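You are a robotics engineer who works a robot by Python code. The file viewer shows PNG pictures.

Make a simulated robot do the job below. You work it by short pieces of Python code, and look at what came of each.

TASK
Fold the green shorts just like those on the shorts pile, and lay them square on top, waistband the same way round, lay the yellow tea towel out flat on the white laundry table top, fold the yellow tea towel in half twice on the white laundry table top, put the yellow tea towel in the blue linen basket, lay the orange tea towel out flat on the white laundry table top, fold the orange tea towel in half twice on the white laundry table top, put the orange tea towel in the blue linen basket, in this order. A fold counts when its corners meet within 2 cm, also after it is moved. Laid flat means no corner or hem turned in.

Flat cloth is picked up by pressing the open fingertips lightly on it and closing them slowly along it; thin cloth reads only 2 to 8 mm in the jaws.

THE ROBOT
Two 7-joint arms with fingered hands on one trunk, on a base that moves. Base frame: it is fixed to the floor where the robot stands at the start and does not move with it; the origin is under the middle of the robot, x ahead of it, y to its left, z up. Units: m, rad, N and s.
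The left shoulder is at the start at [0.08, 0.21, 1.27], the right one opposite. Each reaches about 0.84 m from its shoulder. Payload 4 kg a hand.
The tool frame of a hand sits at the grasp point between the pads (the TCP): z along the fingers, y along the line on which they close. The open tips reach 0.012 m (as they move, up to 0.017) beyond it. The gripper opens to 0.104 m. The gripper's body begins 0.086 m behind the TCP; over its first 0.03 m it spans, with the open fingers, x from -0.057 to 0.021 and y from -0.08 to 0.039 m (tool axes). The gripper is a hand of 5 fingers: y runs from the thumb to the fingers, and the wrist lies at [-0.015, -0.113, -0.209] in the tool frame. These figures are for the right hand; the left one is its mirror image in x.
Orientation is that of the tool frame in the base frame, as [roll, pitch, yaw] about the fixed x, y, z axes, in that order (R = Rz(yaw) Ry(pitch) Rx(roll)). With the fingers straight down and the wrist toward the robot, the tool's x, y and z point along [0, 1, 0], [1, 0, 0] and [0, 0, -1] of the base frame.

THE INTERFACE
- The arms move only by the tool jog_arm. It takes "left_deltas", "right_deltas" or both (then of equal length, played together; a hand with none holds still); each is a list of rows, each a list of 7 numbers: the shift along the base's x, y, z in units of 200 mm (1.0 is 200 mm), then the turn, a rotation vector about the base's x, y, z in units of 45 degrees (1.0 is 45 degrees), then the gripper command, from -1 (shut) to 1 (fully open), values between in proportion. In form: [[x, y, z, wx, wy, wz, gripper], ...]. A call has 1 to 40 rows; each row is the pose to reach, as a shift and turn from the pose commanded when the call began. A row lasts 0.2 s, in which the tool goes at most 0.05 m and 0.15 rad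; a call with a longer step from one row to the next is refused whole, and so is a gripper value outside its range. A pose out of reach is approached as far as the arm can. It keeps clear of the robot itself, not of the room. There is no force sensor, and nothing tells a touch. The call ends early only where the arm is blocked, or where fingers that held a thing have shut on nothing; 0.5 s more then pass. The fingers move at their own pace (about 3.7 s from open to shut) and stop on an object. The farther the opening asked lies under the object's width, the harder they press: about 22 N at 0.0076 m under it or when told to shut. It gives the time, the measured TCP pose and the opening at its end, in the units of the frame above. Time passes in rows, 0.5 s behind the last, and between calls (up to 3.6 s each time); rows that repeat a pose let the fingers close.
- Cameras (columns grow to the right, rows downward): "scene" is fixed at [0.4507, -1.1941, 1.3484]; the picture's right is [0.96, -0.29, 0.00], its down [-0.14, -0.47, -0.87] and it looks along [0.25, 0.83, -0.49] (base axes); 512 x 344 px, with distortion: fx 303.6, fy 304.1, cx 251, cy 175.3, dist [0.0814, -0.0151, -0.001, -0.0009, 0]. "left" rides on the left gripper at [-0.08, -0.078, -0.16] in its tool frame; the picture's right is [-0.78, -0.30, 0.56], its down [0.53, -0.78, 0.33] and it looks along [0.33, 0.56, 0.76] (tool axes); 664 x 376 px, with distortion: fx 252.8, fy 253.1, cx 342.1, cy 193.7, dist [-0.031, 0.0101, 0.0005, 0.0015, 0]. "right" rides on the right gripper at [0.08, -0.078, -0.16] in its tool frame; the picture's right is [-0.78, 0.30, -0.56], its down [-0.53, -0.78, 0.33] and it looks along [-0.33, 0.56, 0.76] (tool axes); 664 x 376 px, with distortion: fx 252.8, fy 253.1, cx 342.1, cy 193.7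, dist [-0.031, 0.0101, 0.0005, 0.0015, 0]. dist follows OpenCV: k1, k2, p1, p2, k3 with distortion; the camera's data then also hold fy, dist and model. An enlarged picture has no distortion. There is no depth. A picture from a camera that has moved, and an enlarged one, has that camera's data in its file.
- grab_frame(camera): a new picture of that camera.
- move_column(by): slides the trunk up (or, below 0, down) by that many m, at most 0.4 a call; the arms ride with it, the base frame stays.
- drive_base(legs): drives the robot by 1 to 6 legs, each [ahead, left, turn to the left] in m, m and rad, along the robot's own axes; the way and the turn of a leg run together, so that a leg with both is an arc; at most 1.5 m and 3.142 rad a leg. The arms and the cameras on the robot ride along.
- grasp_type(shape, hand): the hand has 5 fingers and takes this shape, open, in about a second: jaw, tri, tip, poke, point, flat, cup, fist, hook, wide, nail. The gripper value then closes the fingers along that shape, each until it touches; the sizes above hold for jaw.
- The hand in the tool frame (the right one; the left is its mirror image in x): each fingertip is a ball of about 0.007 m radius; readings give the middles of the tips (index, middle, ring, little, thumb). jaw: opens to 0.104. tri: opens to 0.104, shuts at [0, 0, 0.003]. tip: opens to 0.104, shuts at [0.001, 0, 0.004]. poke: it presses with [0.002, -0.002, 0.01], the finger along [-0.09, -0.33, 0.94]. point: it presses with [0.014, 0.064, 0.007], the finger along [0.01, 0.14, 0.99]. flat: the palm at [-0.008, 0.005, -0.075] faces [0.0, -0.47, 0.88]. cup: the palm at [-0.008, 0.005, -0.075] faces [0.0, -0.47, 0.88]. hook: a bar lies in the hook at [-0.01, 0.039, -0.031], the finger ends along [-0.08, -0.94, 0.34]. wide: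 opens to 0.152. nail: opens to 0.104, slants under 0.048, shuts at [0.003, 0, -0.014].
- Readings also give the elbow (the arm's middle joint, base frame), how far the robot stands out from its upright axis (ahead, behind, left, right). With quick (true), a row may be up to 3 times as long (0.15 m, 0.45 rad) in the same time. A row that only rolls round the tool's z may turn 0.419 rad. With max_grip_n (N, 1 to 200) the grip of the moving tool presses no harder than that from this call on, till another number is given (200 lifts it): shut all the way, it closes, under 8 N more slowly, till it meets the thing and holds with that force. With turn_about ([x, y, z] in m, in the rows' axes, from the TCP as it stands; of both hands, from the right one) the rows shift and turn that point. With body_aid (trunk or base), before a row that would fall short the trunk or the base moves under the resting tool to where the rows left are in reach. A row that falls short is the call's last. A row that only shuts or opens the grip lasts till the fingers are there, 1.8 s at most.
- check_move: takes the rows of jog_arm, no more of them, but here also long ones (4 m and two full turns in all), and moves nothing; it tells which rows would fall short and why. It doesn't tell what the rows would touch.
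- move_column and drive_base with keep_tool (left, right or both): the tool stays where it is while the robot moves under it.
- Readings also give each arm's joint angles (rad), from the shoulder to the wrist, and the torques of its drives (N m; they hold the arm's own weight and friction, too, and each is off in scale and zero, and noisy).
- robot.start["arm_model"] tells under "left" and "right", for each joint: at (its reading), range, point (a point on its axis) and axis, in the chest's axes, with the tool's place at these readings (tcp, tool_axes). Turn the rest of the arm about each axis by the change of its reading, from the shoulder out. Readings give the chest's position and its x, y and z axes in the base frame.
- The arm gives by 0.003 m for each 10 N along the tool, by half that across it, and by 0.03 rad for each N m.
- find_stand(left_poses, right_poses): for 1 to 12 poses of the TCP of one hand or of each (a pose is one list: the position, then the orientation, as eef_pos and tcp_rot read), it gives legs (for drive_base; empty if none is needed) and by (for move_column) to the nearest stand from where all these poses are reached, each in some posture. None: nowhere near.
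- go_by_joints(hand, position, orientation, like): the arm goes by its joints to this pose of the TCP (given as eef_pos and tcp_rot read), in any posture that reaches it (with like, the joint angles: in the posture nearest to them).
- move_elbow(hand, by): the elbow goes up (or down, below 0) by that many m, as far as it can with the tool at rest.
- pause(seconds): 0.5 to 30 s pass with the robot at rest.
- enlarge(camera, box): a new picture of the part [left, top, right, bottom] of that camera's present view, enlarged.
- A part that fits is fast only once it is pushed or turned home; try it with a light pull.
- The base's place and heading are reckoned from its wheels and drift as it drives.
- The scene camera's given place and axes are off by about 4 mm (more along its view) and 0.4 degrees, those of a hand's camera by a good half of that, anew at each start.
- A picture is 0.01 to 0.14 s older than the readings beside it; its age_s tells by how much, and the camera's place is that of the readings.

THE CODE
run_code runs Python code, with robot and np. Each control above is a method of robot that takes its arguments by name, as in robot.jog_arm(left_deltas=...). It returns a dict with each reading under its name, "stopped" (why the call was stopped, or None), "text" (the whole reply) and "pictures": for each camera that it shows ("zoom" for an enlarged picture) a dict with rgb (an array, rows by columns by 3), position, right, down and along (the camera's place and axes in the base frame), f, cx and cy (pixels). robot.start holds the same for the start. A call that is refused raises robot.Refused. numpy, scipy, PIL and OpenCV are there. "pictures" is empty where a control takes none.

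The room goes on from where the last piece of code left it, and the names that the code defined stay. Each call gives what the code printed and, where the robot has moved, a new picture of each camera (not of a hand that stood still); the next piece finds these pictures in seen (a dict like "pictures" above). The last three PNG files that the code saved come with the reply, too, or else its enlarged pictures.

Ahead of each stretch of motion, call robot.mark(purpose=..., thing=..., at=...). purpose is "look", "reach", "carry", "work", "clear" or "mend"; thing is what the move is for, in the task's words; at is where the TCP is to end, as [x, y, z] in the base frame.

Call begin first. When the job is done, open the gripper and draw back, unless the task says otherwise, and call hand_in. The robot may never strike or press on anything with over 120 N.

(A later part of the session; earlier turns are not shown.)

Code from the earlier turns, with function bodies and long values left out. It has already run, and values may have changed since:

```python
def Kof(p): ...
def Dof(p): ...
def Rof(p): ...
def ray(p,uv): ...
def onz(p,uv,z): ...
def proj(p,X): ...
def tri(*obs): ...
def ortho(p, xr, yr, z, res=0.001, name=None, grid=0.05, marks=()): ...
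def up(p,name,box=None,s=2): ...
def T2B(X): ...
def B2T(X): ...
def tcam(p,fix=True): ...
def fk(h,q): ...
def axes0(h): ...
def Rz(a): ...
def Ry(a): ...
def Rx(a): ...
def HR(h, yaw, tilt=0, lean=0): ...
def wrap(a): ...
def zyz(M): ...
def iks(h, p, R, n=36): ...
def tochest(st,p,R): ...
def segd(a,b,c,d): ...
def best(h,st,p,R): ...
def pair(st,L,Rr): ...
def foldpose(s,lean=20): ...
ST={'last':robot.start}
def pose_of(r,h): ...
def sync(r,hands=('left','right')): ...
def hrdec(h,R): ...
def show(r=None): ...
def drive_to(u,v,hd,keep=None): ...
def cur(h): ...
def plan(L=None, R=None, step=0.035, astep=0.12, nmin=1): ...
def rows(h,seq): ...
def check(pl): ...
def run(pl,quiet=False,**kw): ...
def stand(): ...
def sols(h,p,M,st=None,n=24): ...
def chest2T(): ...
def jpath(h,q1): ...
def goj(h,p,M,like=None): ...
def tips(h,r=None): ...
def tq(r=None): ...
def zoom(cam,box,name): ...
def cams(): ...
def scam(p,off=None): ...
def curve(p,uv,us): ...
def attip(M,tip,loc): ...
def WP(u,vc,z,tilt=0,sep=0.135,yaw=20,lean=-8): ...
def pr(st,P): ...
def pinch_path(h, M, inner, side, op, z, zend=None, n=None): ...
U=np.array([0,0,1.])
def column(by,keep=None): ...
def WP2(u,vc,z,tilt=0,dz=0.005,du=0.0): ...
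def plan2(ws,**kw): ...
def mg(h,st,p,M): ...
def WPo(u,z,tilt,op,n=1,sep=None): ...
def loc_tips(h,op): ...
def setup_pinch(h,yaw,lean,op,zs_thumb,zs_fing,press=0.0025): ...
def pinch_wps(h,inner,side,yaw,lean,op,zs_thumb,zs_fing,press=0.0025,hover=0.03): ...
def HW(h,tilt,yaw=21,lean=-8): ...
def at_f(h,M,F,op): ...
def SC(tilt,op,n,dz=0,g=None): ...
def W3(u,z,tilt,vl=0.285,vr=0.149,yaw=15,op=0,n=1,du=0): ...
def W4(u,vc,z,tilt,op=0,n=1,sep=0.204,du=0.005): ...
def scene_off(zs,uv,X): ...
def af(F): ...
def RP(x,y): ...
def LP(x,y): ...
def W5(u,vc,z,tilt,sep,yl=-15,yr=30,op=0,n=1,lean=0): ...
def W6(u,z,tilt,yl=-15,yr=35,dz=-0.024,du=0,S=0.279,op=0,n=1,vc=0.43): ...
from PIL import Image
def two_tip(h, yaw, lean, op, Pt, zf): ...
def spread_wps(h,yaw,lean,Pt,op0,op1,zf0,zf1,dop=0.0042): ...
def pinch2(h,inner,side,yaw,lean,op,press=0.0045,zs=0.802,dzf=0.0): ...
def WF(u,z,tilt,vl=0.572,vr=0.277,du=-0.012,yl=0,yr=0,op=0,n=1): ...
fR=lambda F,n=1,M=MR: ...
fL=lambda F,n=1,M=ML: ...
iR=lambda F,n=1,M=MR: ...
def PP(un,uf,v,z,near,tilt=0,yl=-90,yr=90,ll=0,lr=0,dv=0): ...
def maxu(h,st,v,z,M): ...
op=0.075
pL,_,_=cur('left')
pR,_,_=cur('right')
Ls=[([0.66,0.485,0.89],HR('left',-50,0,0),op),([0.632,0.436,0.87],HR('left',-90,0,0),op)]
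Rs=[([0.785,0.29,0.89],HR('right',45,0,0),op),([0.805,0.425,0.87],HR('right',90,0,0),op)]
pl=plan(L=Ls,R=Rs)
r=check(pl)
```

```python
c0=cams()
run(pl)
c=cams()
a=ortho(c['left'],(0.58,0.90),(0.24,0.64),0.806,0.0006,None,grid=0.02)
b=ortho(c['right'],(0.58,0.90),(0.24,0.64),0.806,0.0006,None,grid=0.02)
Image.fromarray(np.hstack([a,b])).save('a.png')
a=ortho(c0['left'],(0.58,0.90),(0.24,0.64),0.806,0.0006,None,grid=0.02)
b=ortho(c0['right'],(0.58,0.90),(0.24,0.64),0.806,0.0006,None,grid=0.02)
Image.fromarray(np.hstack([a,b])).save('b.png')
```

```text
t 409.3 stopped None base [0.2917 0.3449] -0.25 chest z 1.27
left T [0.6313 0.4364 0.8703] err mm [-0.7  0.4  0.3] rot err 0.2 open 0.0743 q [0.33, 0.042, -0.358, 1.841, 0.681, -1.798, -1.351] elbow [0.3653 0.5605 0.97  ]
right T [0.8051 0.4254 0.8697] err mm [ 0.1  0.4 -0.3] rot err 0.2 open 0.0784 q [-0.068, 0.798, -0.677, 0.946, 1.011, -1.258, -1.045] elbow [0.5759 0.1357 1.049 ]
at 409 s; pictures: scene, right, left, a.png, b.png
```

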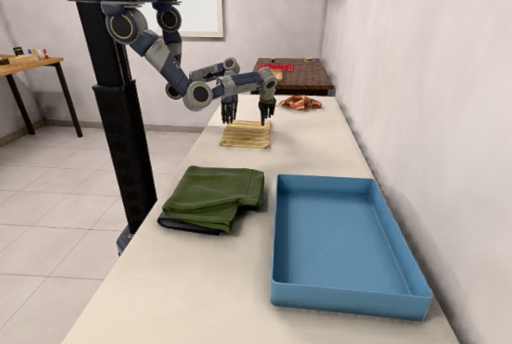

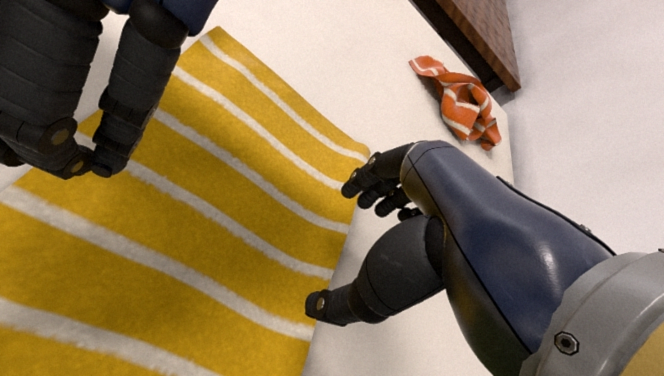

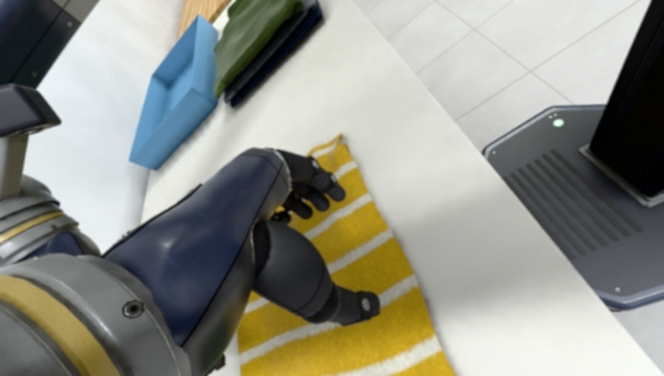

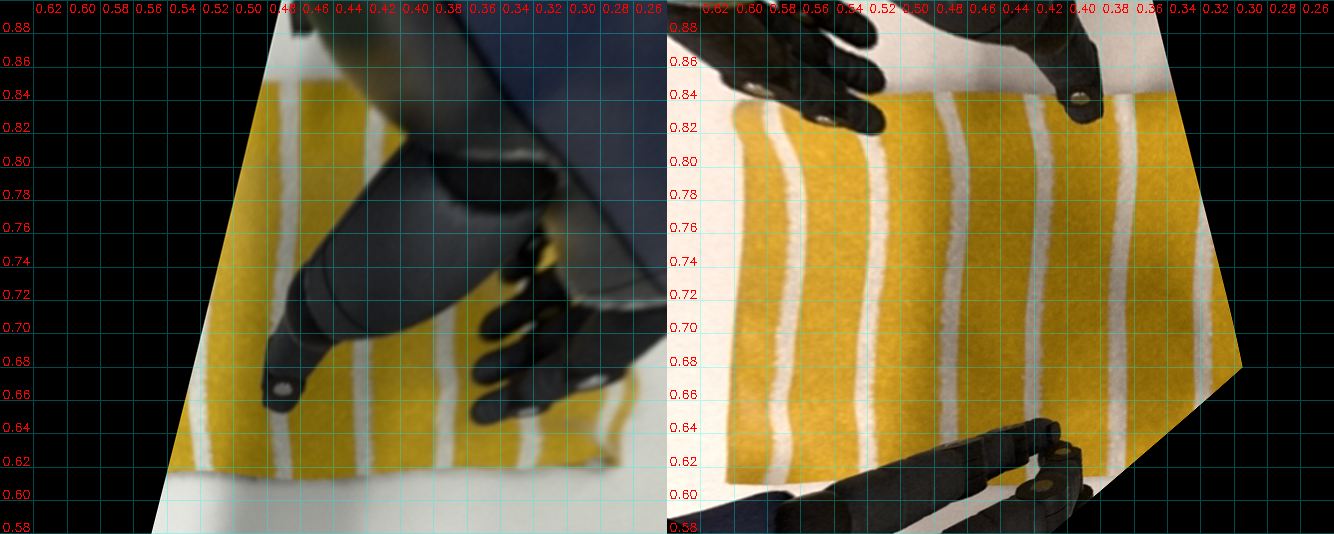

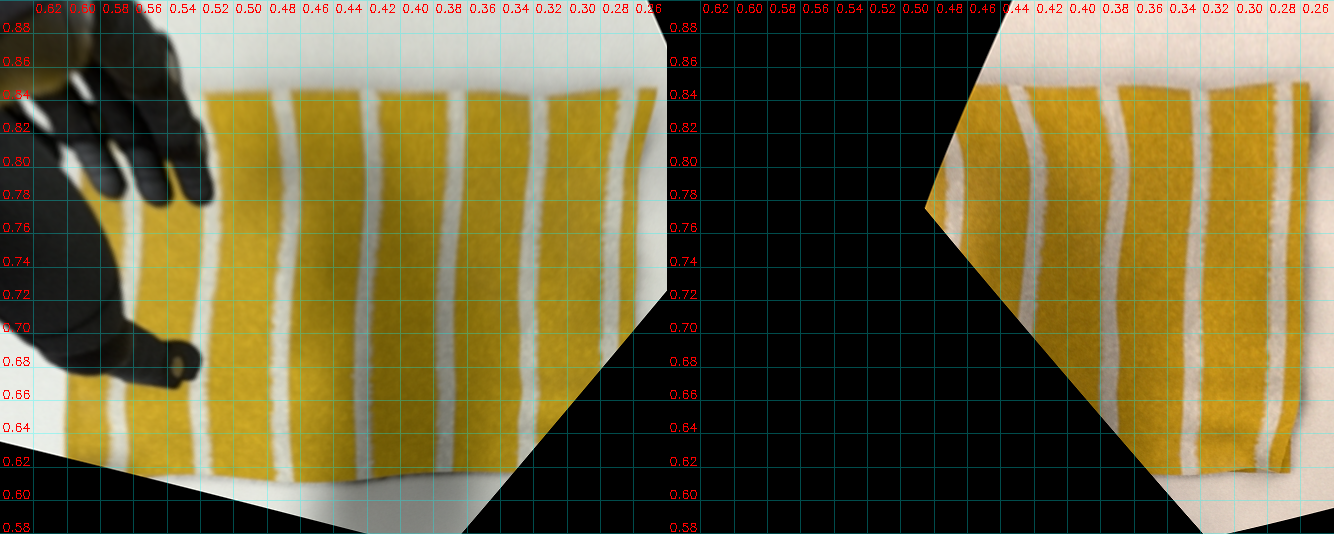

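```python
op=0.075
aL,ML,cl=pinch2('left',(0.631,0.4325),0,-90,0,op,dzf=0.0006)
aR,MR,cr=pinch2('right',(0.805,0.423),0,90,0,op,dzf=0.0006)
wl=[(aL+0.015*U,ML,op,3),(aL,ML,op,3),(aL,ML,op,1)]+cl
wr=[(aR+0.015*U,MR,op,3),(aR,MR,op,3),(aR,MR,op,1)]+cr
pl=plan(L=wl,R=wr); print(check(pl)['text'][:40])
robot.mark(purpose='reach',thing='yellow tea towel',at=T2B(aL).tolist())
run(pl); print(tips('left')); print(tips('right'))
zr=zoom('right',(240,140,440,320),'a.png'); zl=zoom('left',(280,160,460,320),'b.png'); zc=zoom('scene',(212,105,282,155),'c.png')
```

```text
28 rows: every row is in reach
left fingertips at the last pose, as now bent (base frame): [[0.726, 0.12, 0.805], [0.741, 0.113, 0.805], [0.757, 0.106, 0.809], [0.771, 0.103, 0.822], [0.766, 0.2, 0.804]]
right fingertips at the last pose, as now bent (base frame): [[0.918, 0.127, 0.806], [0.933, 0.12, 0.806], [0.949, 0.114, 0.81], [0.961, 0.106, 0.823], [0.889, 0.04, 0.804]]
every row is in reach
left fingertips at
t 419.4 stopped None base [0.2917 0.3449] -0.25 chest z 1.2696
left T [0.6313 0.4329 0.8119] err mm [0.3 0.4 3.5] rot err 0.3 open 0.0117 q [0.337, -0.017, -0.342, 1.682, 0.667, -1.639, -1.506] elbow [0.3478 0.5532 0.97  ]
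right T [0.8054 0.4251 0.8123] err mm [0.4 2.1 3.9] rot err 0.6 open 0.011 q [-0.094, 0.763, -0.679, 0.778, 1.086, -1.121, -1.213] elbow [0.5677 0.1399 1.042 ]
[[0.6251 0.4227 0.8095]
 [0.6416 0.42   0.8112]
 [0.6594 0.4228 0.8125]
 [0.6741 0.4213 0.8246]
 [0.6295 0.4359 0.8119]]
[[0.7998 0.4379 0.8085]
 [0.8171 0.4391 0.81  ]
 [0.8326 0.4351 0.8121]
 [0.8477 0.4361 0.8244]
 [0.8036 0.4229 0.8117]]
at 419 s; pictures: scene, right, left, a.png, b.png, c.png
```

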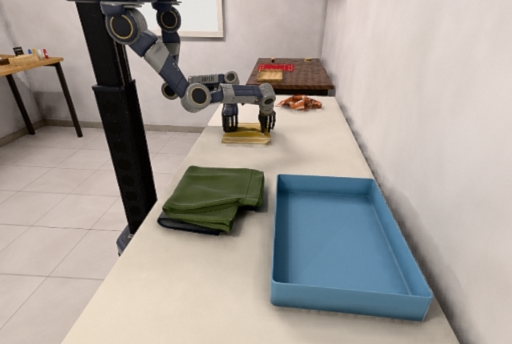

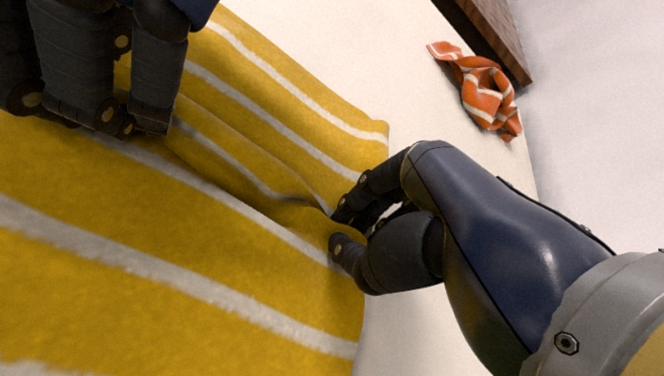

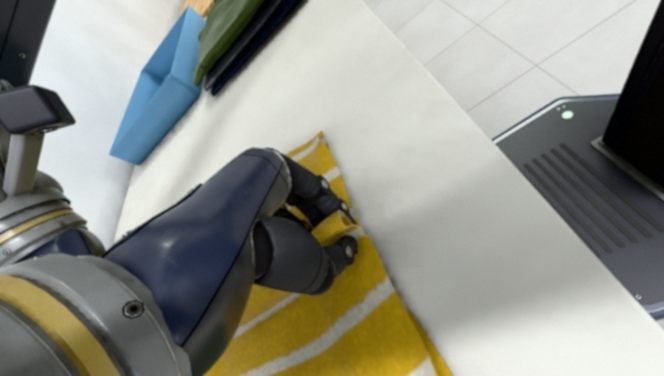

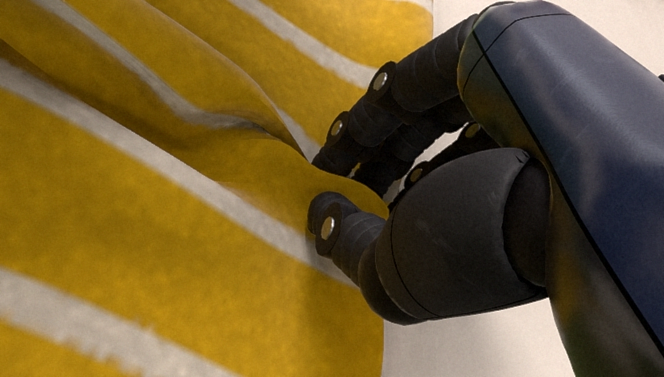

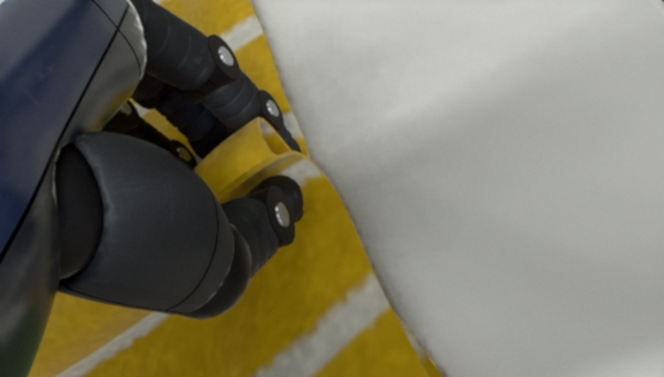

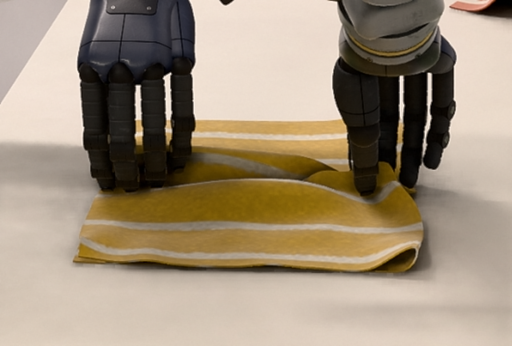

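```python
c=cams()
a=ortho(c['left'],(0.58,0.90),(0.24,0.64),0.806,0.0006,None,grid=0.02)
b=ortho(c['right'],(0.58,0.90),(0.24,0.64),0.806,0.0006,None,grid=0.02)
Image.fromarray(np.hstack([a,b])).save('a.png')
zl=zoom('left',(290,110,390,190),'b.png'); zl2=zoom('left',(310,190,390,270),'c.png')
```

```text
at 419 s; pictures: a.png, b.png, c.png
```

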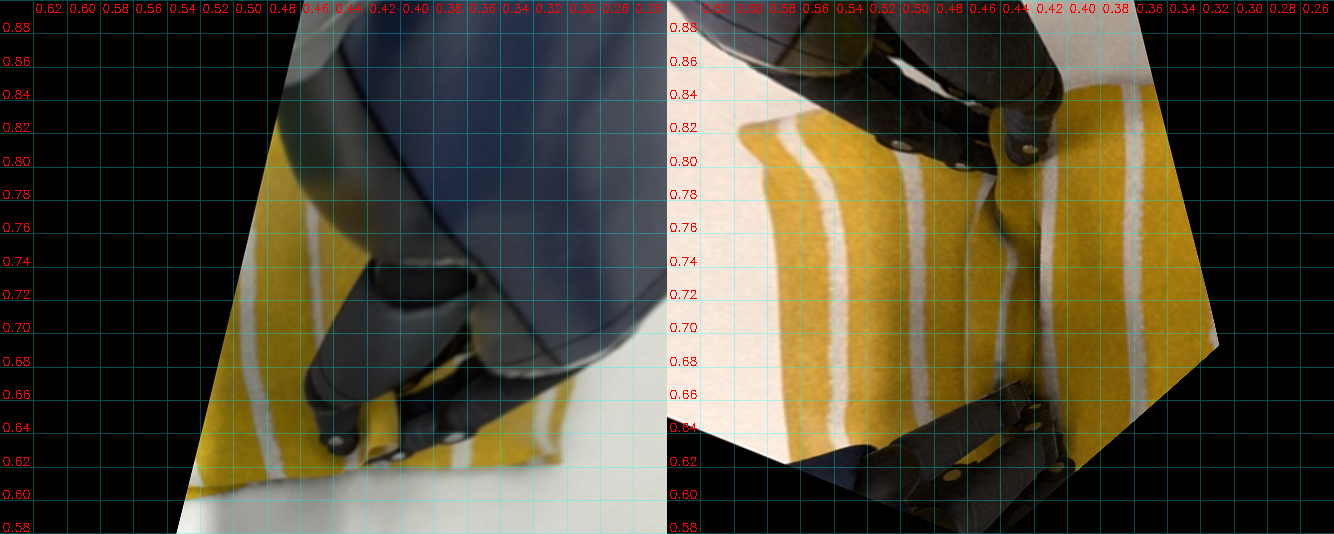

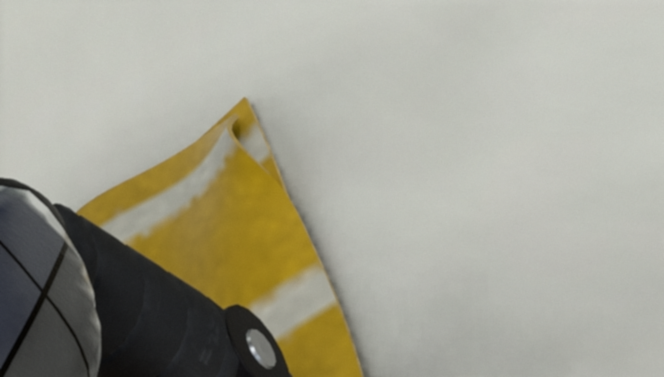

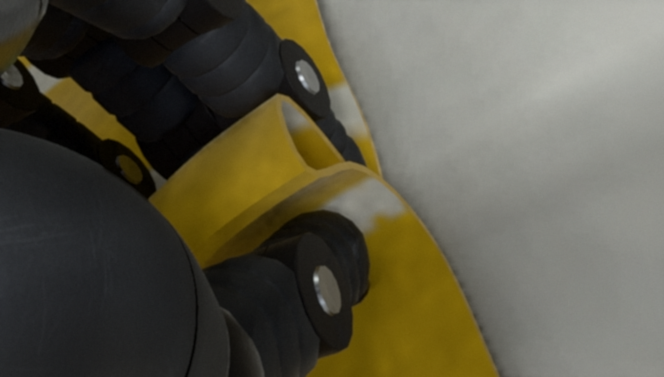

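```python
def WP(v,z,tilt=0,n=1,op=0,un=0.631,uf=0.806,dv=-0.004,lean=0):
    A,B=PP(un,uf,v,z,'left',tilt,ll=lean,lr=lean,dv=dv)
    return (A[0],A[1],op,n),(B[0],B[1],op,n)
st=stand()
for v,z,t in((0.32,0.96,0),(0.515,0.822,0),(0.515,0.822,-25),(0.48,0.822,0),(0.48,0.822,-25),(0.28,0.96,0)): print(v,z,t,pr(st,PP(0.631,0.806,v,z,'left',t)))
up_=[WP(0.4325,0.83,n=2,dv=-0.009),WP(0.425,0.88,n=3,dv=-0.008),WP(0.385,0.95,n=4),WP(0.30,0.965,n=4)]
pl=plan2(up_); r=check(pl); print(r['text'][:40])
robot.mark(purpose='work',thing='yellow tea towel',at=T2B([0.631,0.30,0.965]).tolist())
run(pl)
zc=zoom('scene',(205,95,295,160),'c.png')
```

```text
0.32 0.96 0 (0.66, 0.77, 0.175)
0.515 0.822 0 (0.52, 0.43, 0.175)
0.515 0.822 -25 (0.44, None, None)
0.48 0.822 0 (0.5, 0.58, 0.175)
0.48 0.822 -25 (0.49, 0.08, 0.175)
0.28 0.96 0 (0.73, 0.77, 0.175)
13 rows: every row is in reach
left fingertips at the last pose, as now bent (base frame): [[0.688, 0.028, 0.962], [0.703, 0.02, 0.963], [0.72, 0.016, 0.965], [0.733, 0.009, 0.977], [0.698, 0.039, 0.965]]
right fingertips at the last pose, as now bent (base frame): [[0.858, -0.021, 0.961], [0.874, -0.027, 0.962], [0.887, -0.036, 0.964], [0.902, -0.041, 0.977], [0.855, -0.037, 0.965]]
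every row is in reach
left fingertips at
t 422.6 stopped None base [0.2917 0.3449] -0.25 chest z 1.2704
left T [0.6309 0.2994 0.9645] err mm [-0.1 -0.6 -0.5] rot err 0.3 open 0.0071 q [-0.005, 0.372, -0.565, 1.885, 0.735, -1.723, -0.691] elbow [0.4661 0.5654 0.985 ]
right T [0.8055 0.2961 0.9646] err mm [-0.5  0.1 -0.4] rot err 0.2 open 0.0057 q [0.267, 0.815, -0.649, 1.271, 1.082, -1.634, -1.047] elbow [0.568  0.0686 1.053 ]
at 423 s; pictures: scene, right, left, c.png
```

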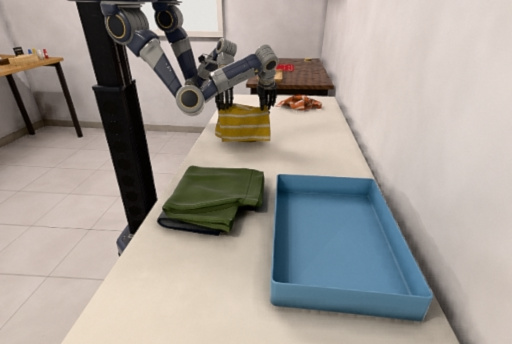

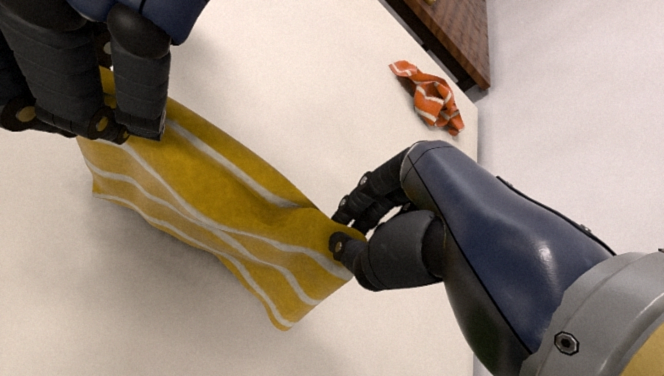

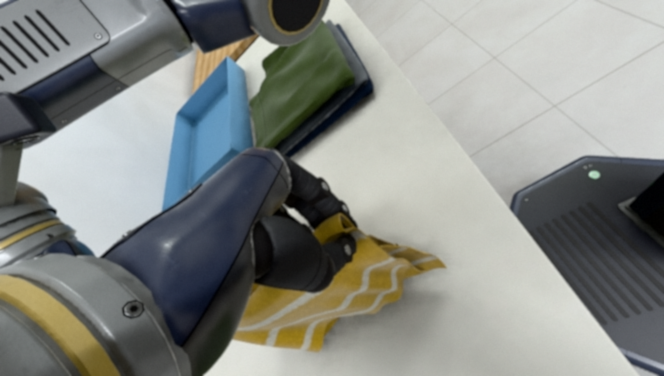

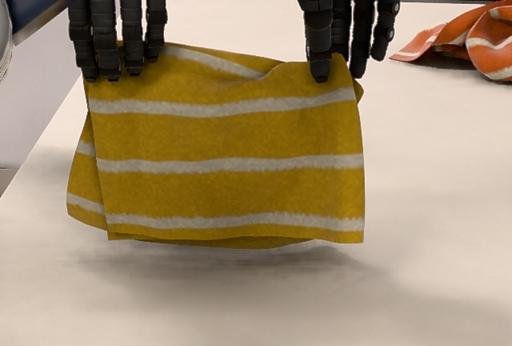

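```python
zl=zoom('left',(320,200,470,330),'a.png'); zr=zoom('right',(50,100,230,270),'b.png'); zc=zoom('scene',(208,103,248,148),'c.png')
```

```text
at 425 s; pictures: a.png, b.png, c.png
```

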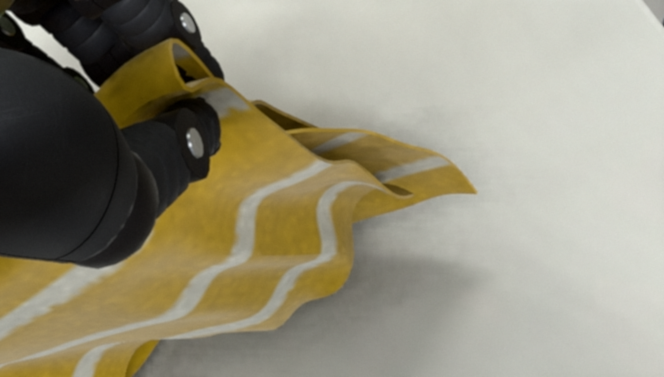

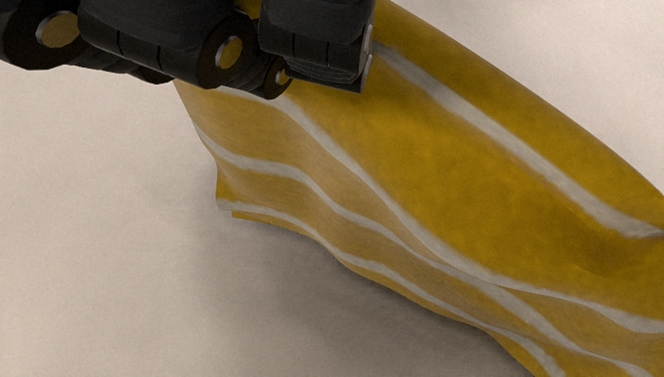

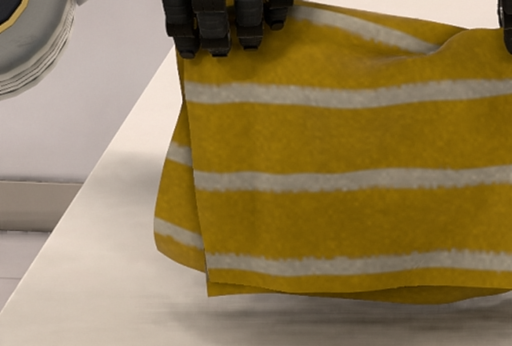

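```python
c=cams()
tp=tips('left'); print(tp)
for off in (np.array([0.008,-0.021,0]),):
    s=scam(zc,off); print(proj(s,tp[:3]))
    print('A',tri((zl,(477,192)),(s,(157,250))))
    print('C',tri((zr,(217,209)),(s,(207,283))),'D',tri((zr,(232,217)),(s,(208,296))))
for z in(0.82,0.83,0.84): print('B',onz(zl,(410,195),z),'A',onz(zl,(477,192),z))
```

```text
[[0.6247 0.2887 0.9609]
 [0.6431 0.2879 0.9618]
 [0.6589 0.2925 0.9646]
 [0.6728 0.2908 0.976 ]
 [0.6307 0.3009 0.9639]]
[[196.271   44.9004]
 [229.1401  44.9173]
 [258.9623  38.2467]]
A (array([0.5925, 0.3197, 0.8278]), [0.0038, 0.0038])
C (array([0.6254, 0.2777, 0.8254]), [0.0008, 0.0008]) D (array([0.6268, 0.2792, 0.8164]), [0.0007, 0.0007])
B [0.6214 0.3092 0.82  ] A [0.5974 0.3191 0.82  ]
B [0.6191 0.3115 0.83  ] A [0.5959 0.3211 0.83  ]
B [0.6167 0.3138 0.84  ] A [0.5943 0.323  0.84  ]
at 425 s; pictures: none, as the robot has not moved
```

```python
zc=zoom('scene',(205,95,295,160),'c.png'); s=scam(zc,np.array([0.008,-0.021,0]))
zr=zoom('right',(160,170,380,340),'b.png'); zl=zoom('left',(220,260,420,376),'a.png')
for q in((445,266),(400,298),(365,312),(330,330),(320,350),(280,347),(240,340)): print(q,onz(c['left'],q,0.818))
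for q in((95,196),(140,210),(170,235),(215,258),(240,275),(285,330)): print(q,onz(c['right'],q,0.82))
print(tri((c['right'],(285,330)),(s,(363,243))))
```

```text
(445, 266) [0.598  0.3177 0.818 ]
(400, 298) [0.6622 0.3281 0.818 ]
(365, 312) [0.7124 0.3259 0.818 ]
(330, 330) [0.7709 0.328  0.818 ]
(320, 350) [0.7944 0.3452 0.818 ]
(280, 347) [0.8655 0.321  0.818 ]
(240, 340) [0.9544 0.2847 0.818 ]
(95, 196) [0.623  0.2769 0.82  ]
(140, 210) [0.6593 0.2838 0.82  ]
(170, 235) [0.6953 0.2752 0.82  ]
(215, 258) [0.745  0.2744 0.82  ]
(240, 275) [0.7773 0.2698 0.82  ]
(285, 330) [0.8516 0.2376 0.82  ]
(array([0.8407, 0.236 , 0.8472]), [0.0003, 0.0003])
at 425 s; pictures: c.png, b.png, a.png
```

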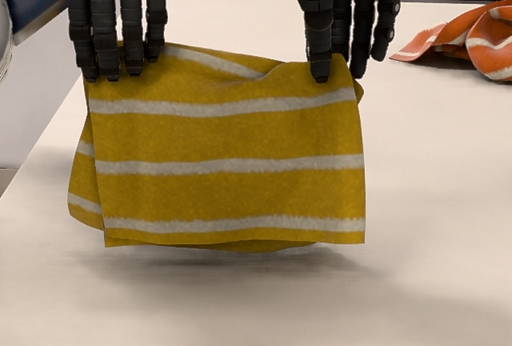

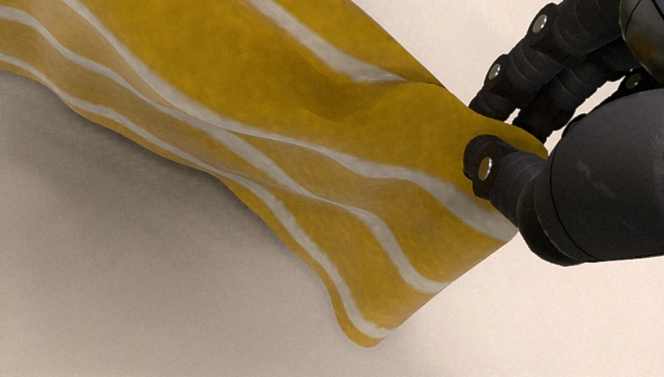

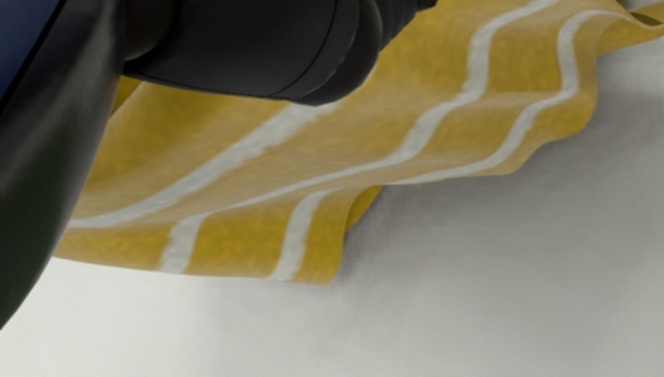

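```python
k=dict(un=0.585,uf=0.762)
ws=[WP(0.335,0.958,n=3,**k),WP(0.335,0.93,n=3,**k),WP(0.335,0.885,n=4,**k)]
pl=plan2(ws); r=check(pl); print(r['text'][:40])
robot.mark(purpose='mend',thing='yellow tea towel',at=T2B([0.585,0.335,0.812]).tolist())
run(pl)
zc=zoom('scene',(195,100,285,165),'c.png')
```

```text
10 rows: every row is in reach
left fingertips at the last pose, as now bent (base frame): [[0.659, 0.078, 0.881], [0.675, 0.07, 0.882], [0.692, 0.069, 0.885], [0.704, 0.062, 0.897], [0.669, 0.088, 0.885]]
right fingertips at the last pose, as now bent (base frame): [[0.831, 0.028, 0.881], [0.847, 0.021, 0.881], [0.858, 0.009, 0.884], [0.874, 0.005, 0.897], [0.829, 0.013, 0.885]]
every row is in reach
left fingertips at
t 428.2 stopped None base [0.2917 0.3449] -0.25 chest z 1.2704
left T [0.5847 0.3357 0.8849] err mm [-0.3  0.7 -0.1] rot err 0.3 open 0.0071 q [0.119, -0.021, -0.543, 1.946, 0.572, -1.616, -1.023] elbow [0.348 0.563 0.971]
right T [0.7623 0.3314 0.8849] err mm [ 0.3  0.4 -0.1] rot err 0.1 open 0.0057 q [0.251, 0.593, -0.716, 1.33, 0.958, -1.478, -1.08] elbow [0.5184 0.0838 1.013 ]
at 428 s; pictures: scene, right, left, c.png
```

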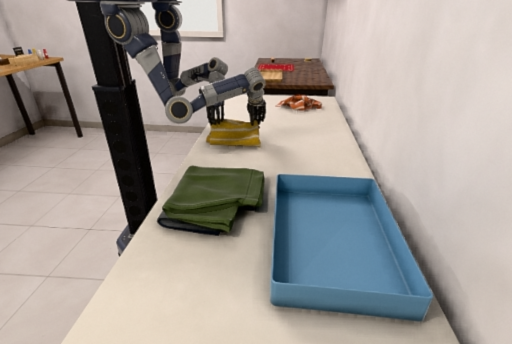

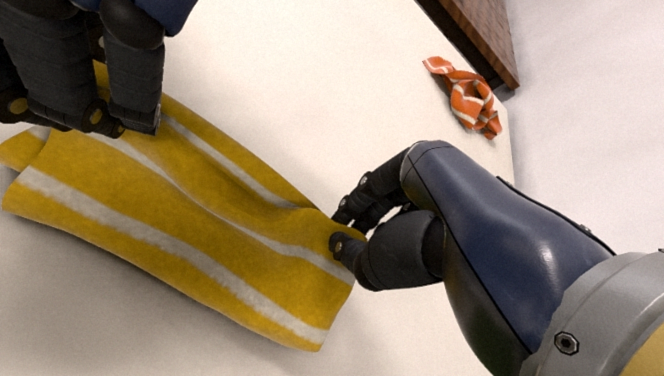

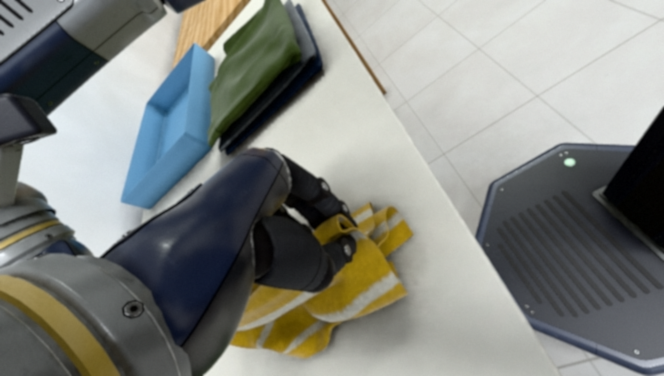

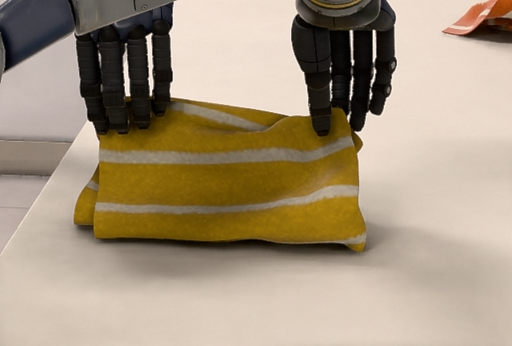

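```python
def WQ(u,z,n,v=0.335): return WP(v,z,n=n,un=u,uf=u+0.177)
ws=[WQ(0.575,0.965,4),WQ(0.58,0.957,2),WQ(0.68,0.945,5),WQ(0.60,0.93,4)]
pl=plan2(ws); r=check(pl); print(r['text'][:40])
robot.mark(purpose='mend',thing='yellow tea towel',at=T2B([0.60,0.335,0.93]).tolist())
run(pl)
zc=zoom('scene',(195,100,285,165),'c.png')
```

```text
15 rows: every row is in reach
left fingertips at the last pose, as now bent (base frame): [[0.673, 0.072, 0.926], [0.689, 0.065, 0.927], [0.706, 0.063, 0.93], [0.718, 0.056, 0.942], [0.683, 0.082, 0.93]]
right fingertips at the last pose, as now bent (base frame): [[0.845, 0.022, 0.926], [0.861, 0.015, 0.926], [0.872, 0.004, 0.929], [0.888, -0.001, 0.942], [0.843, 0.007, 0.93]]
every row is in reach
left fingertips at
t 432.2 stopped None base [0.2917 0.3449] -0.25 chest z 1.2699
left T [0.5996 0.3351 0.9304] err mm [-0.4  0.1  0.4] rot err 0.3 open 0.0071 q [0.091, 0.133, -0.541, 1.991, 0.651, -1.731, -0.878] elbow [0.395  0.5673 0.97  ]
right T [0.7771 0.3323 0.9304] err mm [0.1 1.3 0.4] rot err 0.1 open 0.0057 q [0.234, 0.703, -0.703, 1.34, 1.016, -1.545, -1.004] elbow [0.5459 0.08   1.032 ]
at 432 s; pictures: scene, right, left, c.png
```

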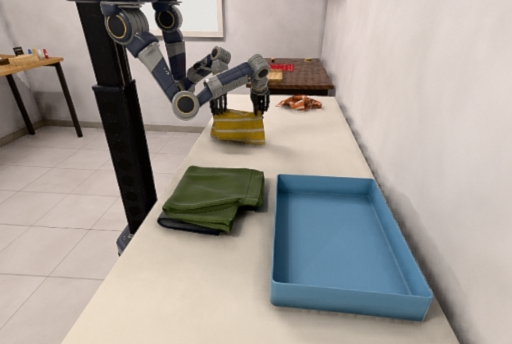

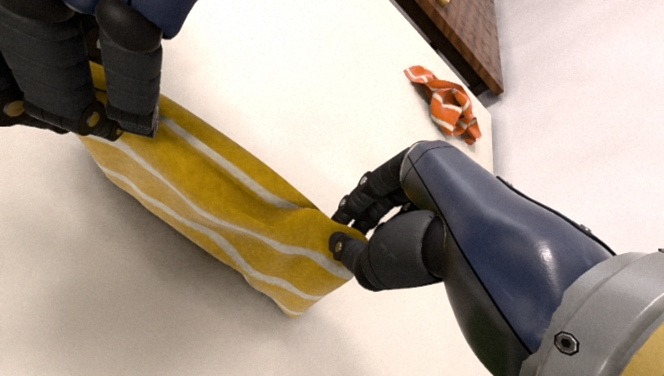

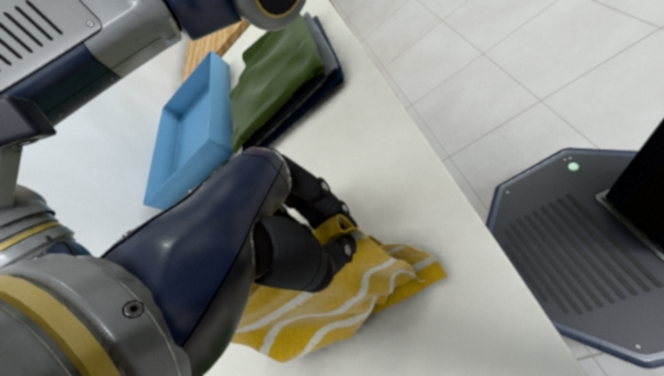

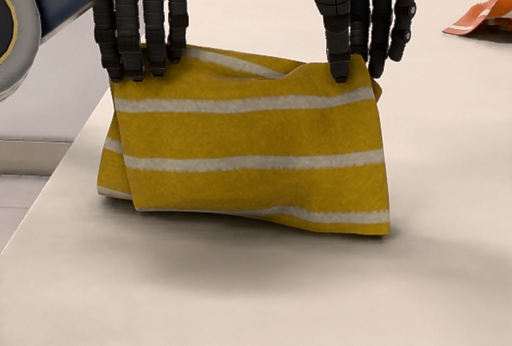

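```python
def WZ(un,zn,pitch,n=1,v=0.335,op=0,S=0.177,k=0.8):
    a=np.radians(pitch); Rp=Ry(a*k)
    return ([un,v,zn],Rp@HR('left',-90,0,0),op,n),([un+S*np.cos(a),v-0.004,zn-S*np.sin(a)],Rp@HR('right',90,0,0),op,n)
ws=[WZ(0.60,0.975,14,4),WZ(0.635,0.972,25,4),WZ(0.655,0.962,32,3)]
pl=plan2(ws); r=check(pl); print(r['text'][:200])
if 'every row' in r['text']:
    robot.mark(purpose='mend',thing='yellow tea towel',at=T2B([0.655,0.335,0.962]).tolist())
    run(pl)
    zc=zoom('scene',(195,100,285,165),'c.png')
```

```text
11 rows: every row is in reach
left fingertips at the last pose, as now bent (base frame): [[0.722, 0.052, 0.961], [0.737, 0.045, 0.954], [0.754, 0.043, 0.95], [0.77, 0.034, 0.955], [0.734, 0.061, 0.962]]
right fingertips at the last pose, as now bent (base frame): [[0.87, 0.012, 0.867], [0.884, 0.005, 0.859], [0.895, -0.006, 0.856], [0.915, -0.012, 0.861], [0.869, -0.004, 0.869]]
every row is in reach
left fingertips at the last pose, as now bent (base frame): [[0.722, 0.052, 0.961], [0.737, 0.045, 0.954], [0.754, 0.043, 0.95], [0.77, 0.034, 0.955], [0.734, 0.061, 0.962]]
righ
t 435.0 stopped None base [0.2917 0.3449] -0.25 chest z 1.2699
left T [0.6544 0.3356 0.9619] err mm [-0.6  0.6 -0.1] rot err 0.3 open 0.0069 q [0.021, 0.555, -0.412, 1.484, 1.063, -1.923, -0.656] elbow [0.5155 0.5664 1.005 ]
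right T [0.8061 0.3322 0.8685] err mm [1.  1.2 0.3] rot err 0.3 open 0.0057 q [-0.051, 1.038, -0.588, 0.354, 1.25, -1.587, -1.258] elbow [0.6221 0.1365 1.103 ]
at 435 s; pictures: scene, right, left, c.png
```

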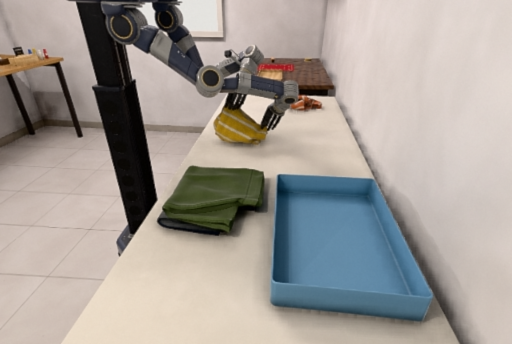

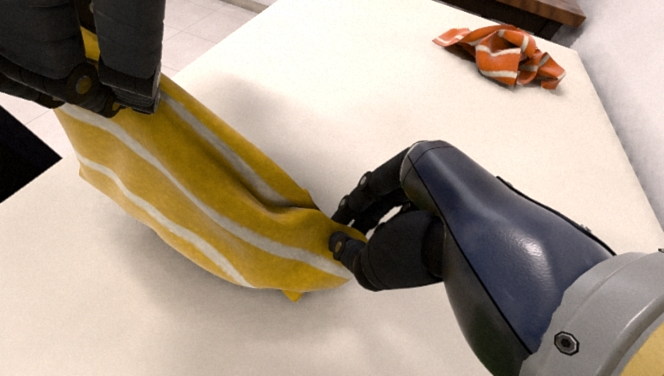

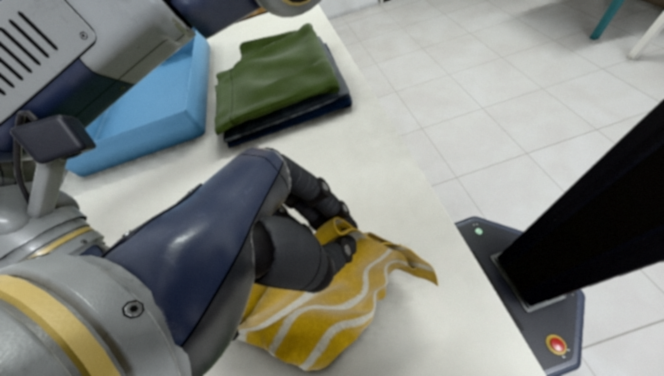

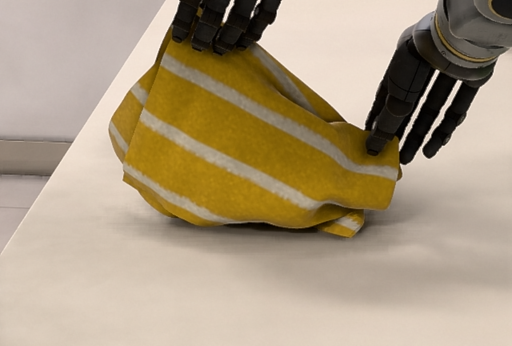

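```python
k=dict(un=0.60,uf=0.777)
ws=[WZ(0.63,0.985,16,4),WP(0.38,0.972,n=3,**k),WP(0.47,0.968,n=3,**k)]
pl=plan2(ws); r=check(pl); print(r['text'][:40])
robot.mark(purpose='mend',thing='yellow tea towel',at=T2B([0.60,0.25,0.825]).tolist())
ws+=[WP(0.43,0.945,3,n=2,**k),WP(0.385,0.925,6,n=2,**k),WP(0.335,0.895,10,n=2,**k),WP(0.295,0.868,14,n=2,**k)]
pl=plan2(ws); r=check(pl); print(r['text'][:40])
if 'every row' in r['text']:
    run(pl)
    zc=zoom('scene',(195,100,285,165),'c.png')
```

```text
10 rows: every row is in reach
left fingertips at the last pose, as now bent (base frame): [[0.724, 0.197, 0.964], [0.741, 0.189, 0.965], [0.757, 0.188, 0.968], [0.769, 0.181, 0.98], [0.735, 0.207, 0.968]]
right fingertips at the last pose, as now bent (base frame): [[0.897, 0.147, 0.964], [0.912, 0.14, 0.964], [0.924, 0.128, 0.967], [0.939, 0.124, 0.98], [0.895, 0.132, 0.968]]
every row is in reach
left fingertips at
18 rows: every row is in reach
left fingertips at the last pose, as now bent (base frame): [[0.658, 0.037, 0.861], [0.674, 0.029, 0.862], [0.69, 0.026, 0.866], [0.702, 0.017, 0.877], [0.668, 0.045, 0.868]]
right fingertips at the last pose, as now bent (base frame): [[0.83, -0.014, 0.867], [0.846, -0.021, 0.867], [0.857, -0.033, 0.869], [0.871, -0.04, 0.882], [0.828, -0.03, 0.868]]
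every row is in reach
left fingertips at
t 440.4 stopped None base [0.2917 0.3449] -0.25 chest z 1.2699
left T [0.5998 0.2948 0.8674] err mm [-0.2 -0.2 -0.6] rot err 0.3 open 0.0069 q [0.265, 0.422, -1.218, 1.738, 0.611, -1.515, -0.489] elbow [0.4805 0.6038 0.994 ]
right T [0.777  0.2917 0.8681] err mm [0.  0.7 0.1] rot err 0.3 open 0.0055 q [0.387, 0.545, -0.623, 1.185, 1.189, -1.471, -1.405] elbow [0.4978 0.0709 1.005 ]
at 440 s; pictures: scene, right, left, c.png
```

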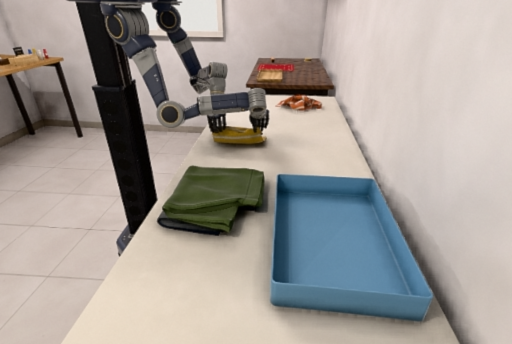

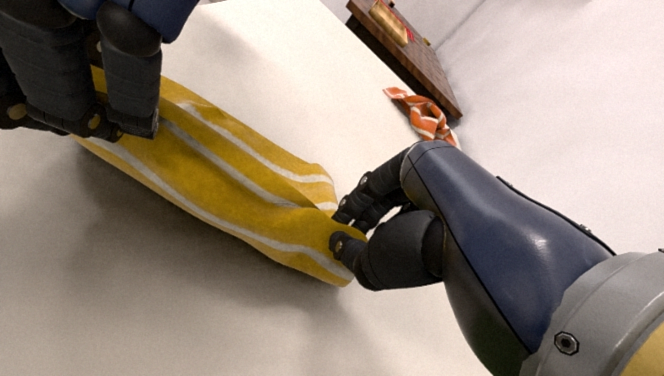

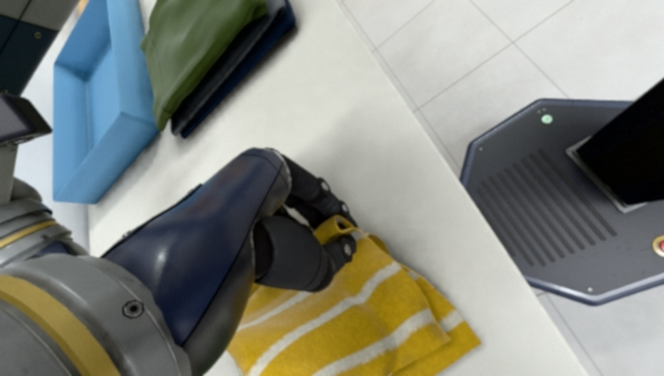

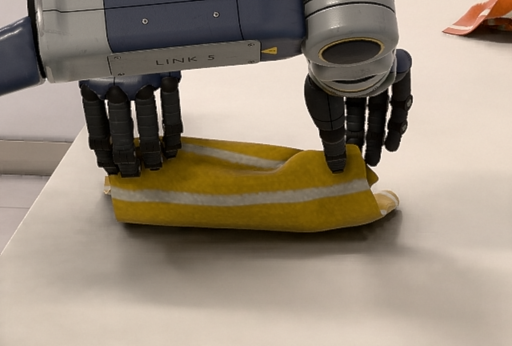

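```python
ws=[WP(0.27,0.842,20,n=2,**k),WP(0.25,0.823,22,n=2,**k)]
pl=plan2(ws); r=check(pl); print(r['text'][:40])
robot.mark(purpose='work',thing='yellow tea towel',at=T2B([0.60,0.25,0.823]).tolist())
run(pl)
c=cams()
a=ortho(c['left'],(0.52,0.86),(0.18,0.46),0.808,0.0005,None,grid=0.02)
b=ortho(c['right'],(0.52,0.86),(0.18,0.46),0.808,0.0005,None,grid=0.02)
Image.fromarray(np.hstack([a,b])).save('a.png')
zl=zoom('left',(340,220,560,376),'b.png')
```

```text
4 rows: every row is in reach
left fingertips at the last pose, as now bent (base frame): [[0.641, -0.004, 0.815], [0.657, -0.012, 0.816], [0.673, -0.015, 0.82], [0.684, -0.026, 0.831], [0.651, 0.003, 0.824]]
right fingertips at the last pose, as now bent (base frame): [[0.813, -0.055, 0.825], [0.828, -0.063, 0.824], [0.84, -0.075, 0.824], [0.853, -0.084, 0.837], [0.811, -0.071, 0.822]]
every row is in reach
left fingertips at
t 442.1 stopped None base [0.2917 0.3449] -0.25 chest z 1.2699
left T [0.6003 0.2497 0.823 ] err mm [ 0.3 -0.3  0. ] rot err 0.4 open 0.0069 q [-0.07, 0.56, -1.173, 1.45, 0.602, -1.421, -0.332] elbow [0.5269 0.5624 1.012 ]
right T [0.7772 0.2463 0.8232] err mm [0.2 0.3 0.2] rot err 0.3 open 0.0039 q [0.459, 0.538, -0.552, 0.937, 1.311, -1.51, -1.721] elbow [0.491  0.0637 1.004 ]
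at 442 s; pictures: scene, right, left, a.png, b.png
```

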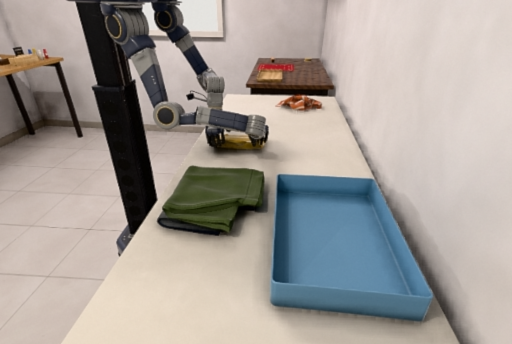

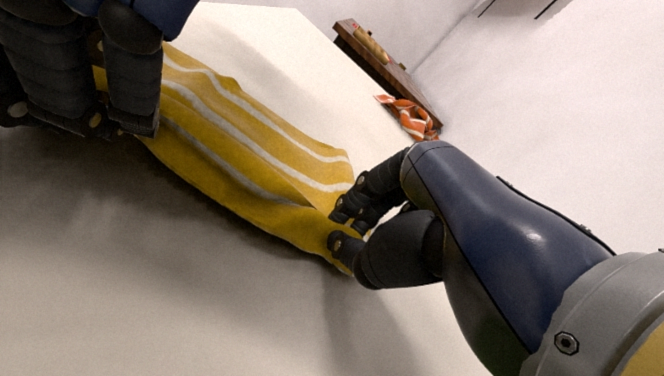

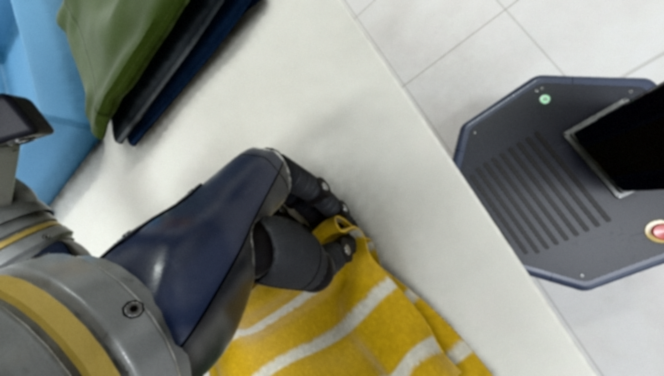

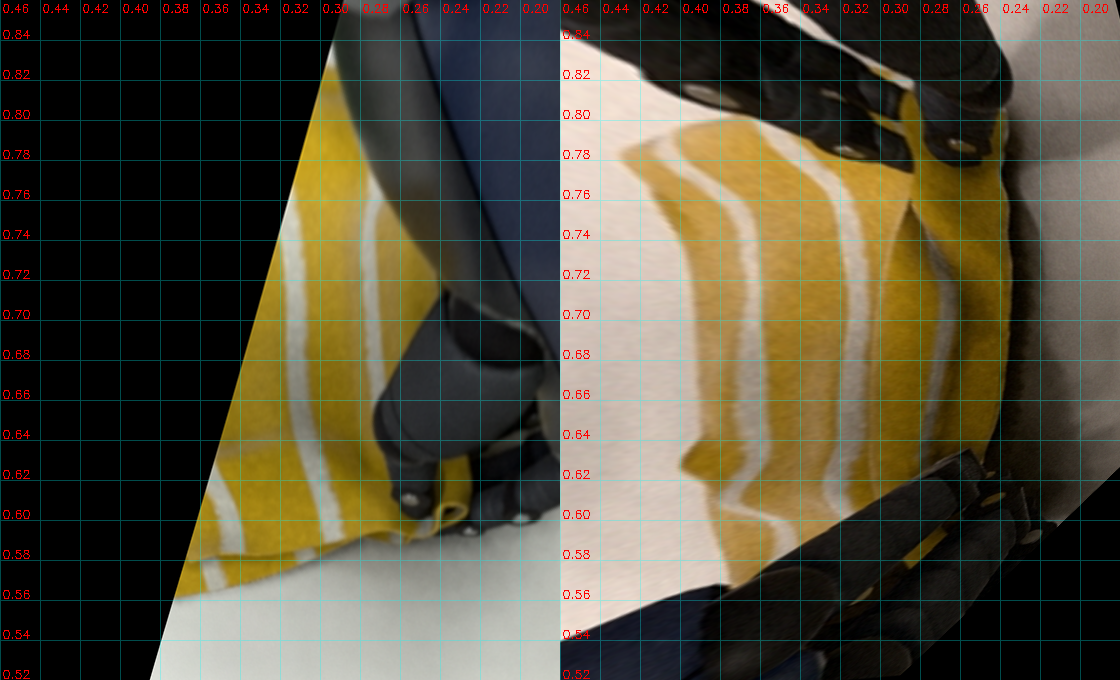

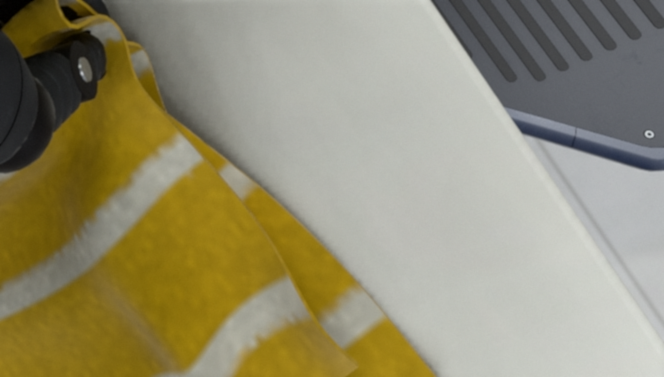

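```python
for q in((345,2),(407,92),(523,268),(597,372)): print(onz(c['left'],q,0.802))
for bu in(0.02,0.08,0.14):
  for cz in(1.27,1.17,1.10):
    st=(bu,0.33,0,cz)
    print(st,'L',[mg('left',st,np.array([0.495,0.37,0.805]),HR('left',y,t,0)) for y,t in((0,45),(0,60),(0,75),(-25,60))],'Lup',mg('left',st,np.array([0.53,0.28,0.92]),HR('left',0,50,0)),'R',[mg('right',st,np.array([0.72,0.39,0.815]),HR('right',y,t,0)) for y,t in((0,0),(20,0),(45,0),(20,-20),(90,0))])
```

```text
[0.5011 0.0696 0.802 ]
[0.5037 0.1745 0.802 ]
[0.5085 0.3228 0.802 ]
[0.5081 0.3906 0.802 ]
(0.02, 0.33, 0, 1.27) L [0.98, 0.5, 0.4, 0.28] Lup 0.6 R [None, None, None, None, None]
(0.02, 0.33, 0, 1.17) L [0.4, 0.32, 0.25, 0.2] Lup 0.52 R [0.26, 0.33, 0.0, None, None]
(0.02, 0.33, 0, 1.1) L [0.41, 0.23, 0.04, 0.19] Lup 0.29 R [0.43, 0.49, 0.28, None, None]
(0.08, 0.33, 0, 1.27) L [0.91, 0.66, 0.43, 0.28] Lup 0.5 R [0.46, 0.52, 0.38, None, None]
(0.08, 0.33, 0, 1.17) L [0.2, 0.14, 0.12, 0.41] Lup 0.31 R [0.77, 0.82, 0.71, None, None]
(0.08, 0.33, 0, 1.1) L [0.16, None, None, None] Lup 0.07 R [0.72, 0.72, 0.72, 0.23, None]
(0.14, 0.33, 0, 1.27) L [0.6, 0.55, 0.41, 0.38] Lup 0.51 R [0.84, 0.9, 0.82, 0.4, 0.15]
(0.14, 0.33, 0, 1.17) L [0.56, 0.01, None, 0.51] Lup 0.09 R [0.83, 0.95, 0.94, 0.69, 0.58]
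(0.14, 0.33, 0, 1.1) L [None, None, None, None] Lup 0.01 R [0.7, 0.83, 0.73, 0.68, 0.7]
at 442 s; pictures: none, as the robot has not moved
```

```python
robot.mark(purpose='mend',thing='yellow tea towel',at=T2B([0.528,0.25,0.823]).tolist())
drive_to(0.2917-0.072,0.3449,-0.25)
c=cams()
a=ortho(c['left'],(0.44,0.80),(0.18,0.46),0.808,0.0005,None,grid=0.02)
b=ortho(c['right'],(0.44,0.80),(0.18,0.46),0.808,0.0005,None,grid=0.02)
Image.fromarray(np.hstack([a,b])).save('a.png')
```

```text
t 443.7 stopped None base [0.2177 0.3466] -0.48 chest z 1.2699
left T [0.5267 0.2497 0.8229] err mm [0. 0. 0.] rot err 0.0 open 0.0069 q [-0.068, 0.56, -1.173, 1.45, 0.604, -1.421, -0.332] elbow [0.4543 0.5627 1.012 ]
right T [0.7038 0.2456 0.8222] err mm [0. 0. 0.] rot err 0.0 open 0.0039 q [0.457, 0.539, -0.552, 0.93, 1.311, -1.508, -1.724] elbow [0.4184 0.064  1.004 ]
at 444 s; pictures: scene, right, left, a.png
```

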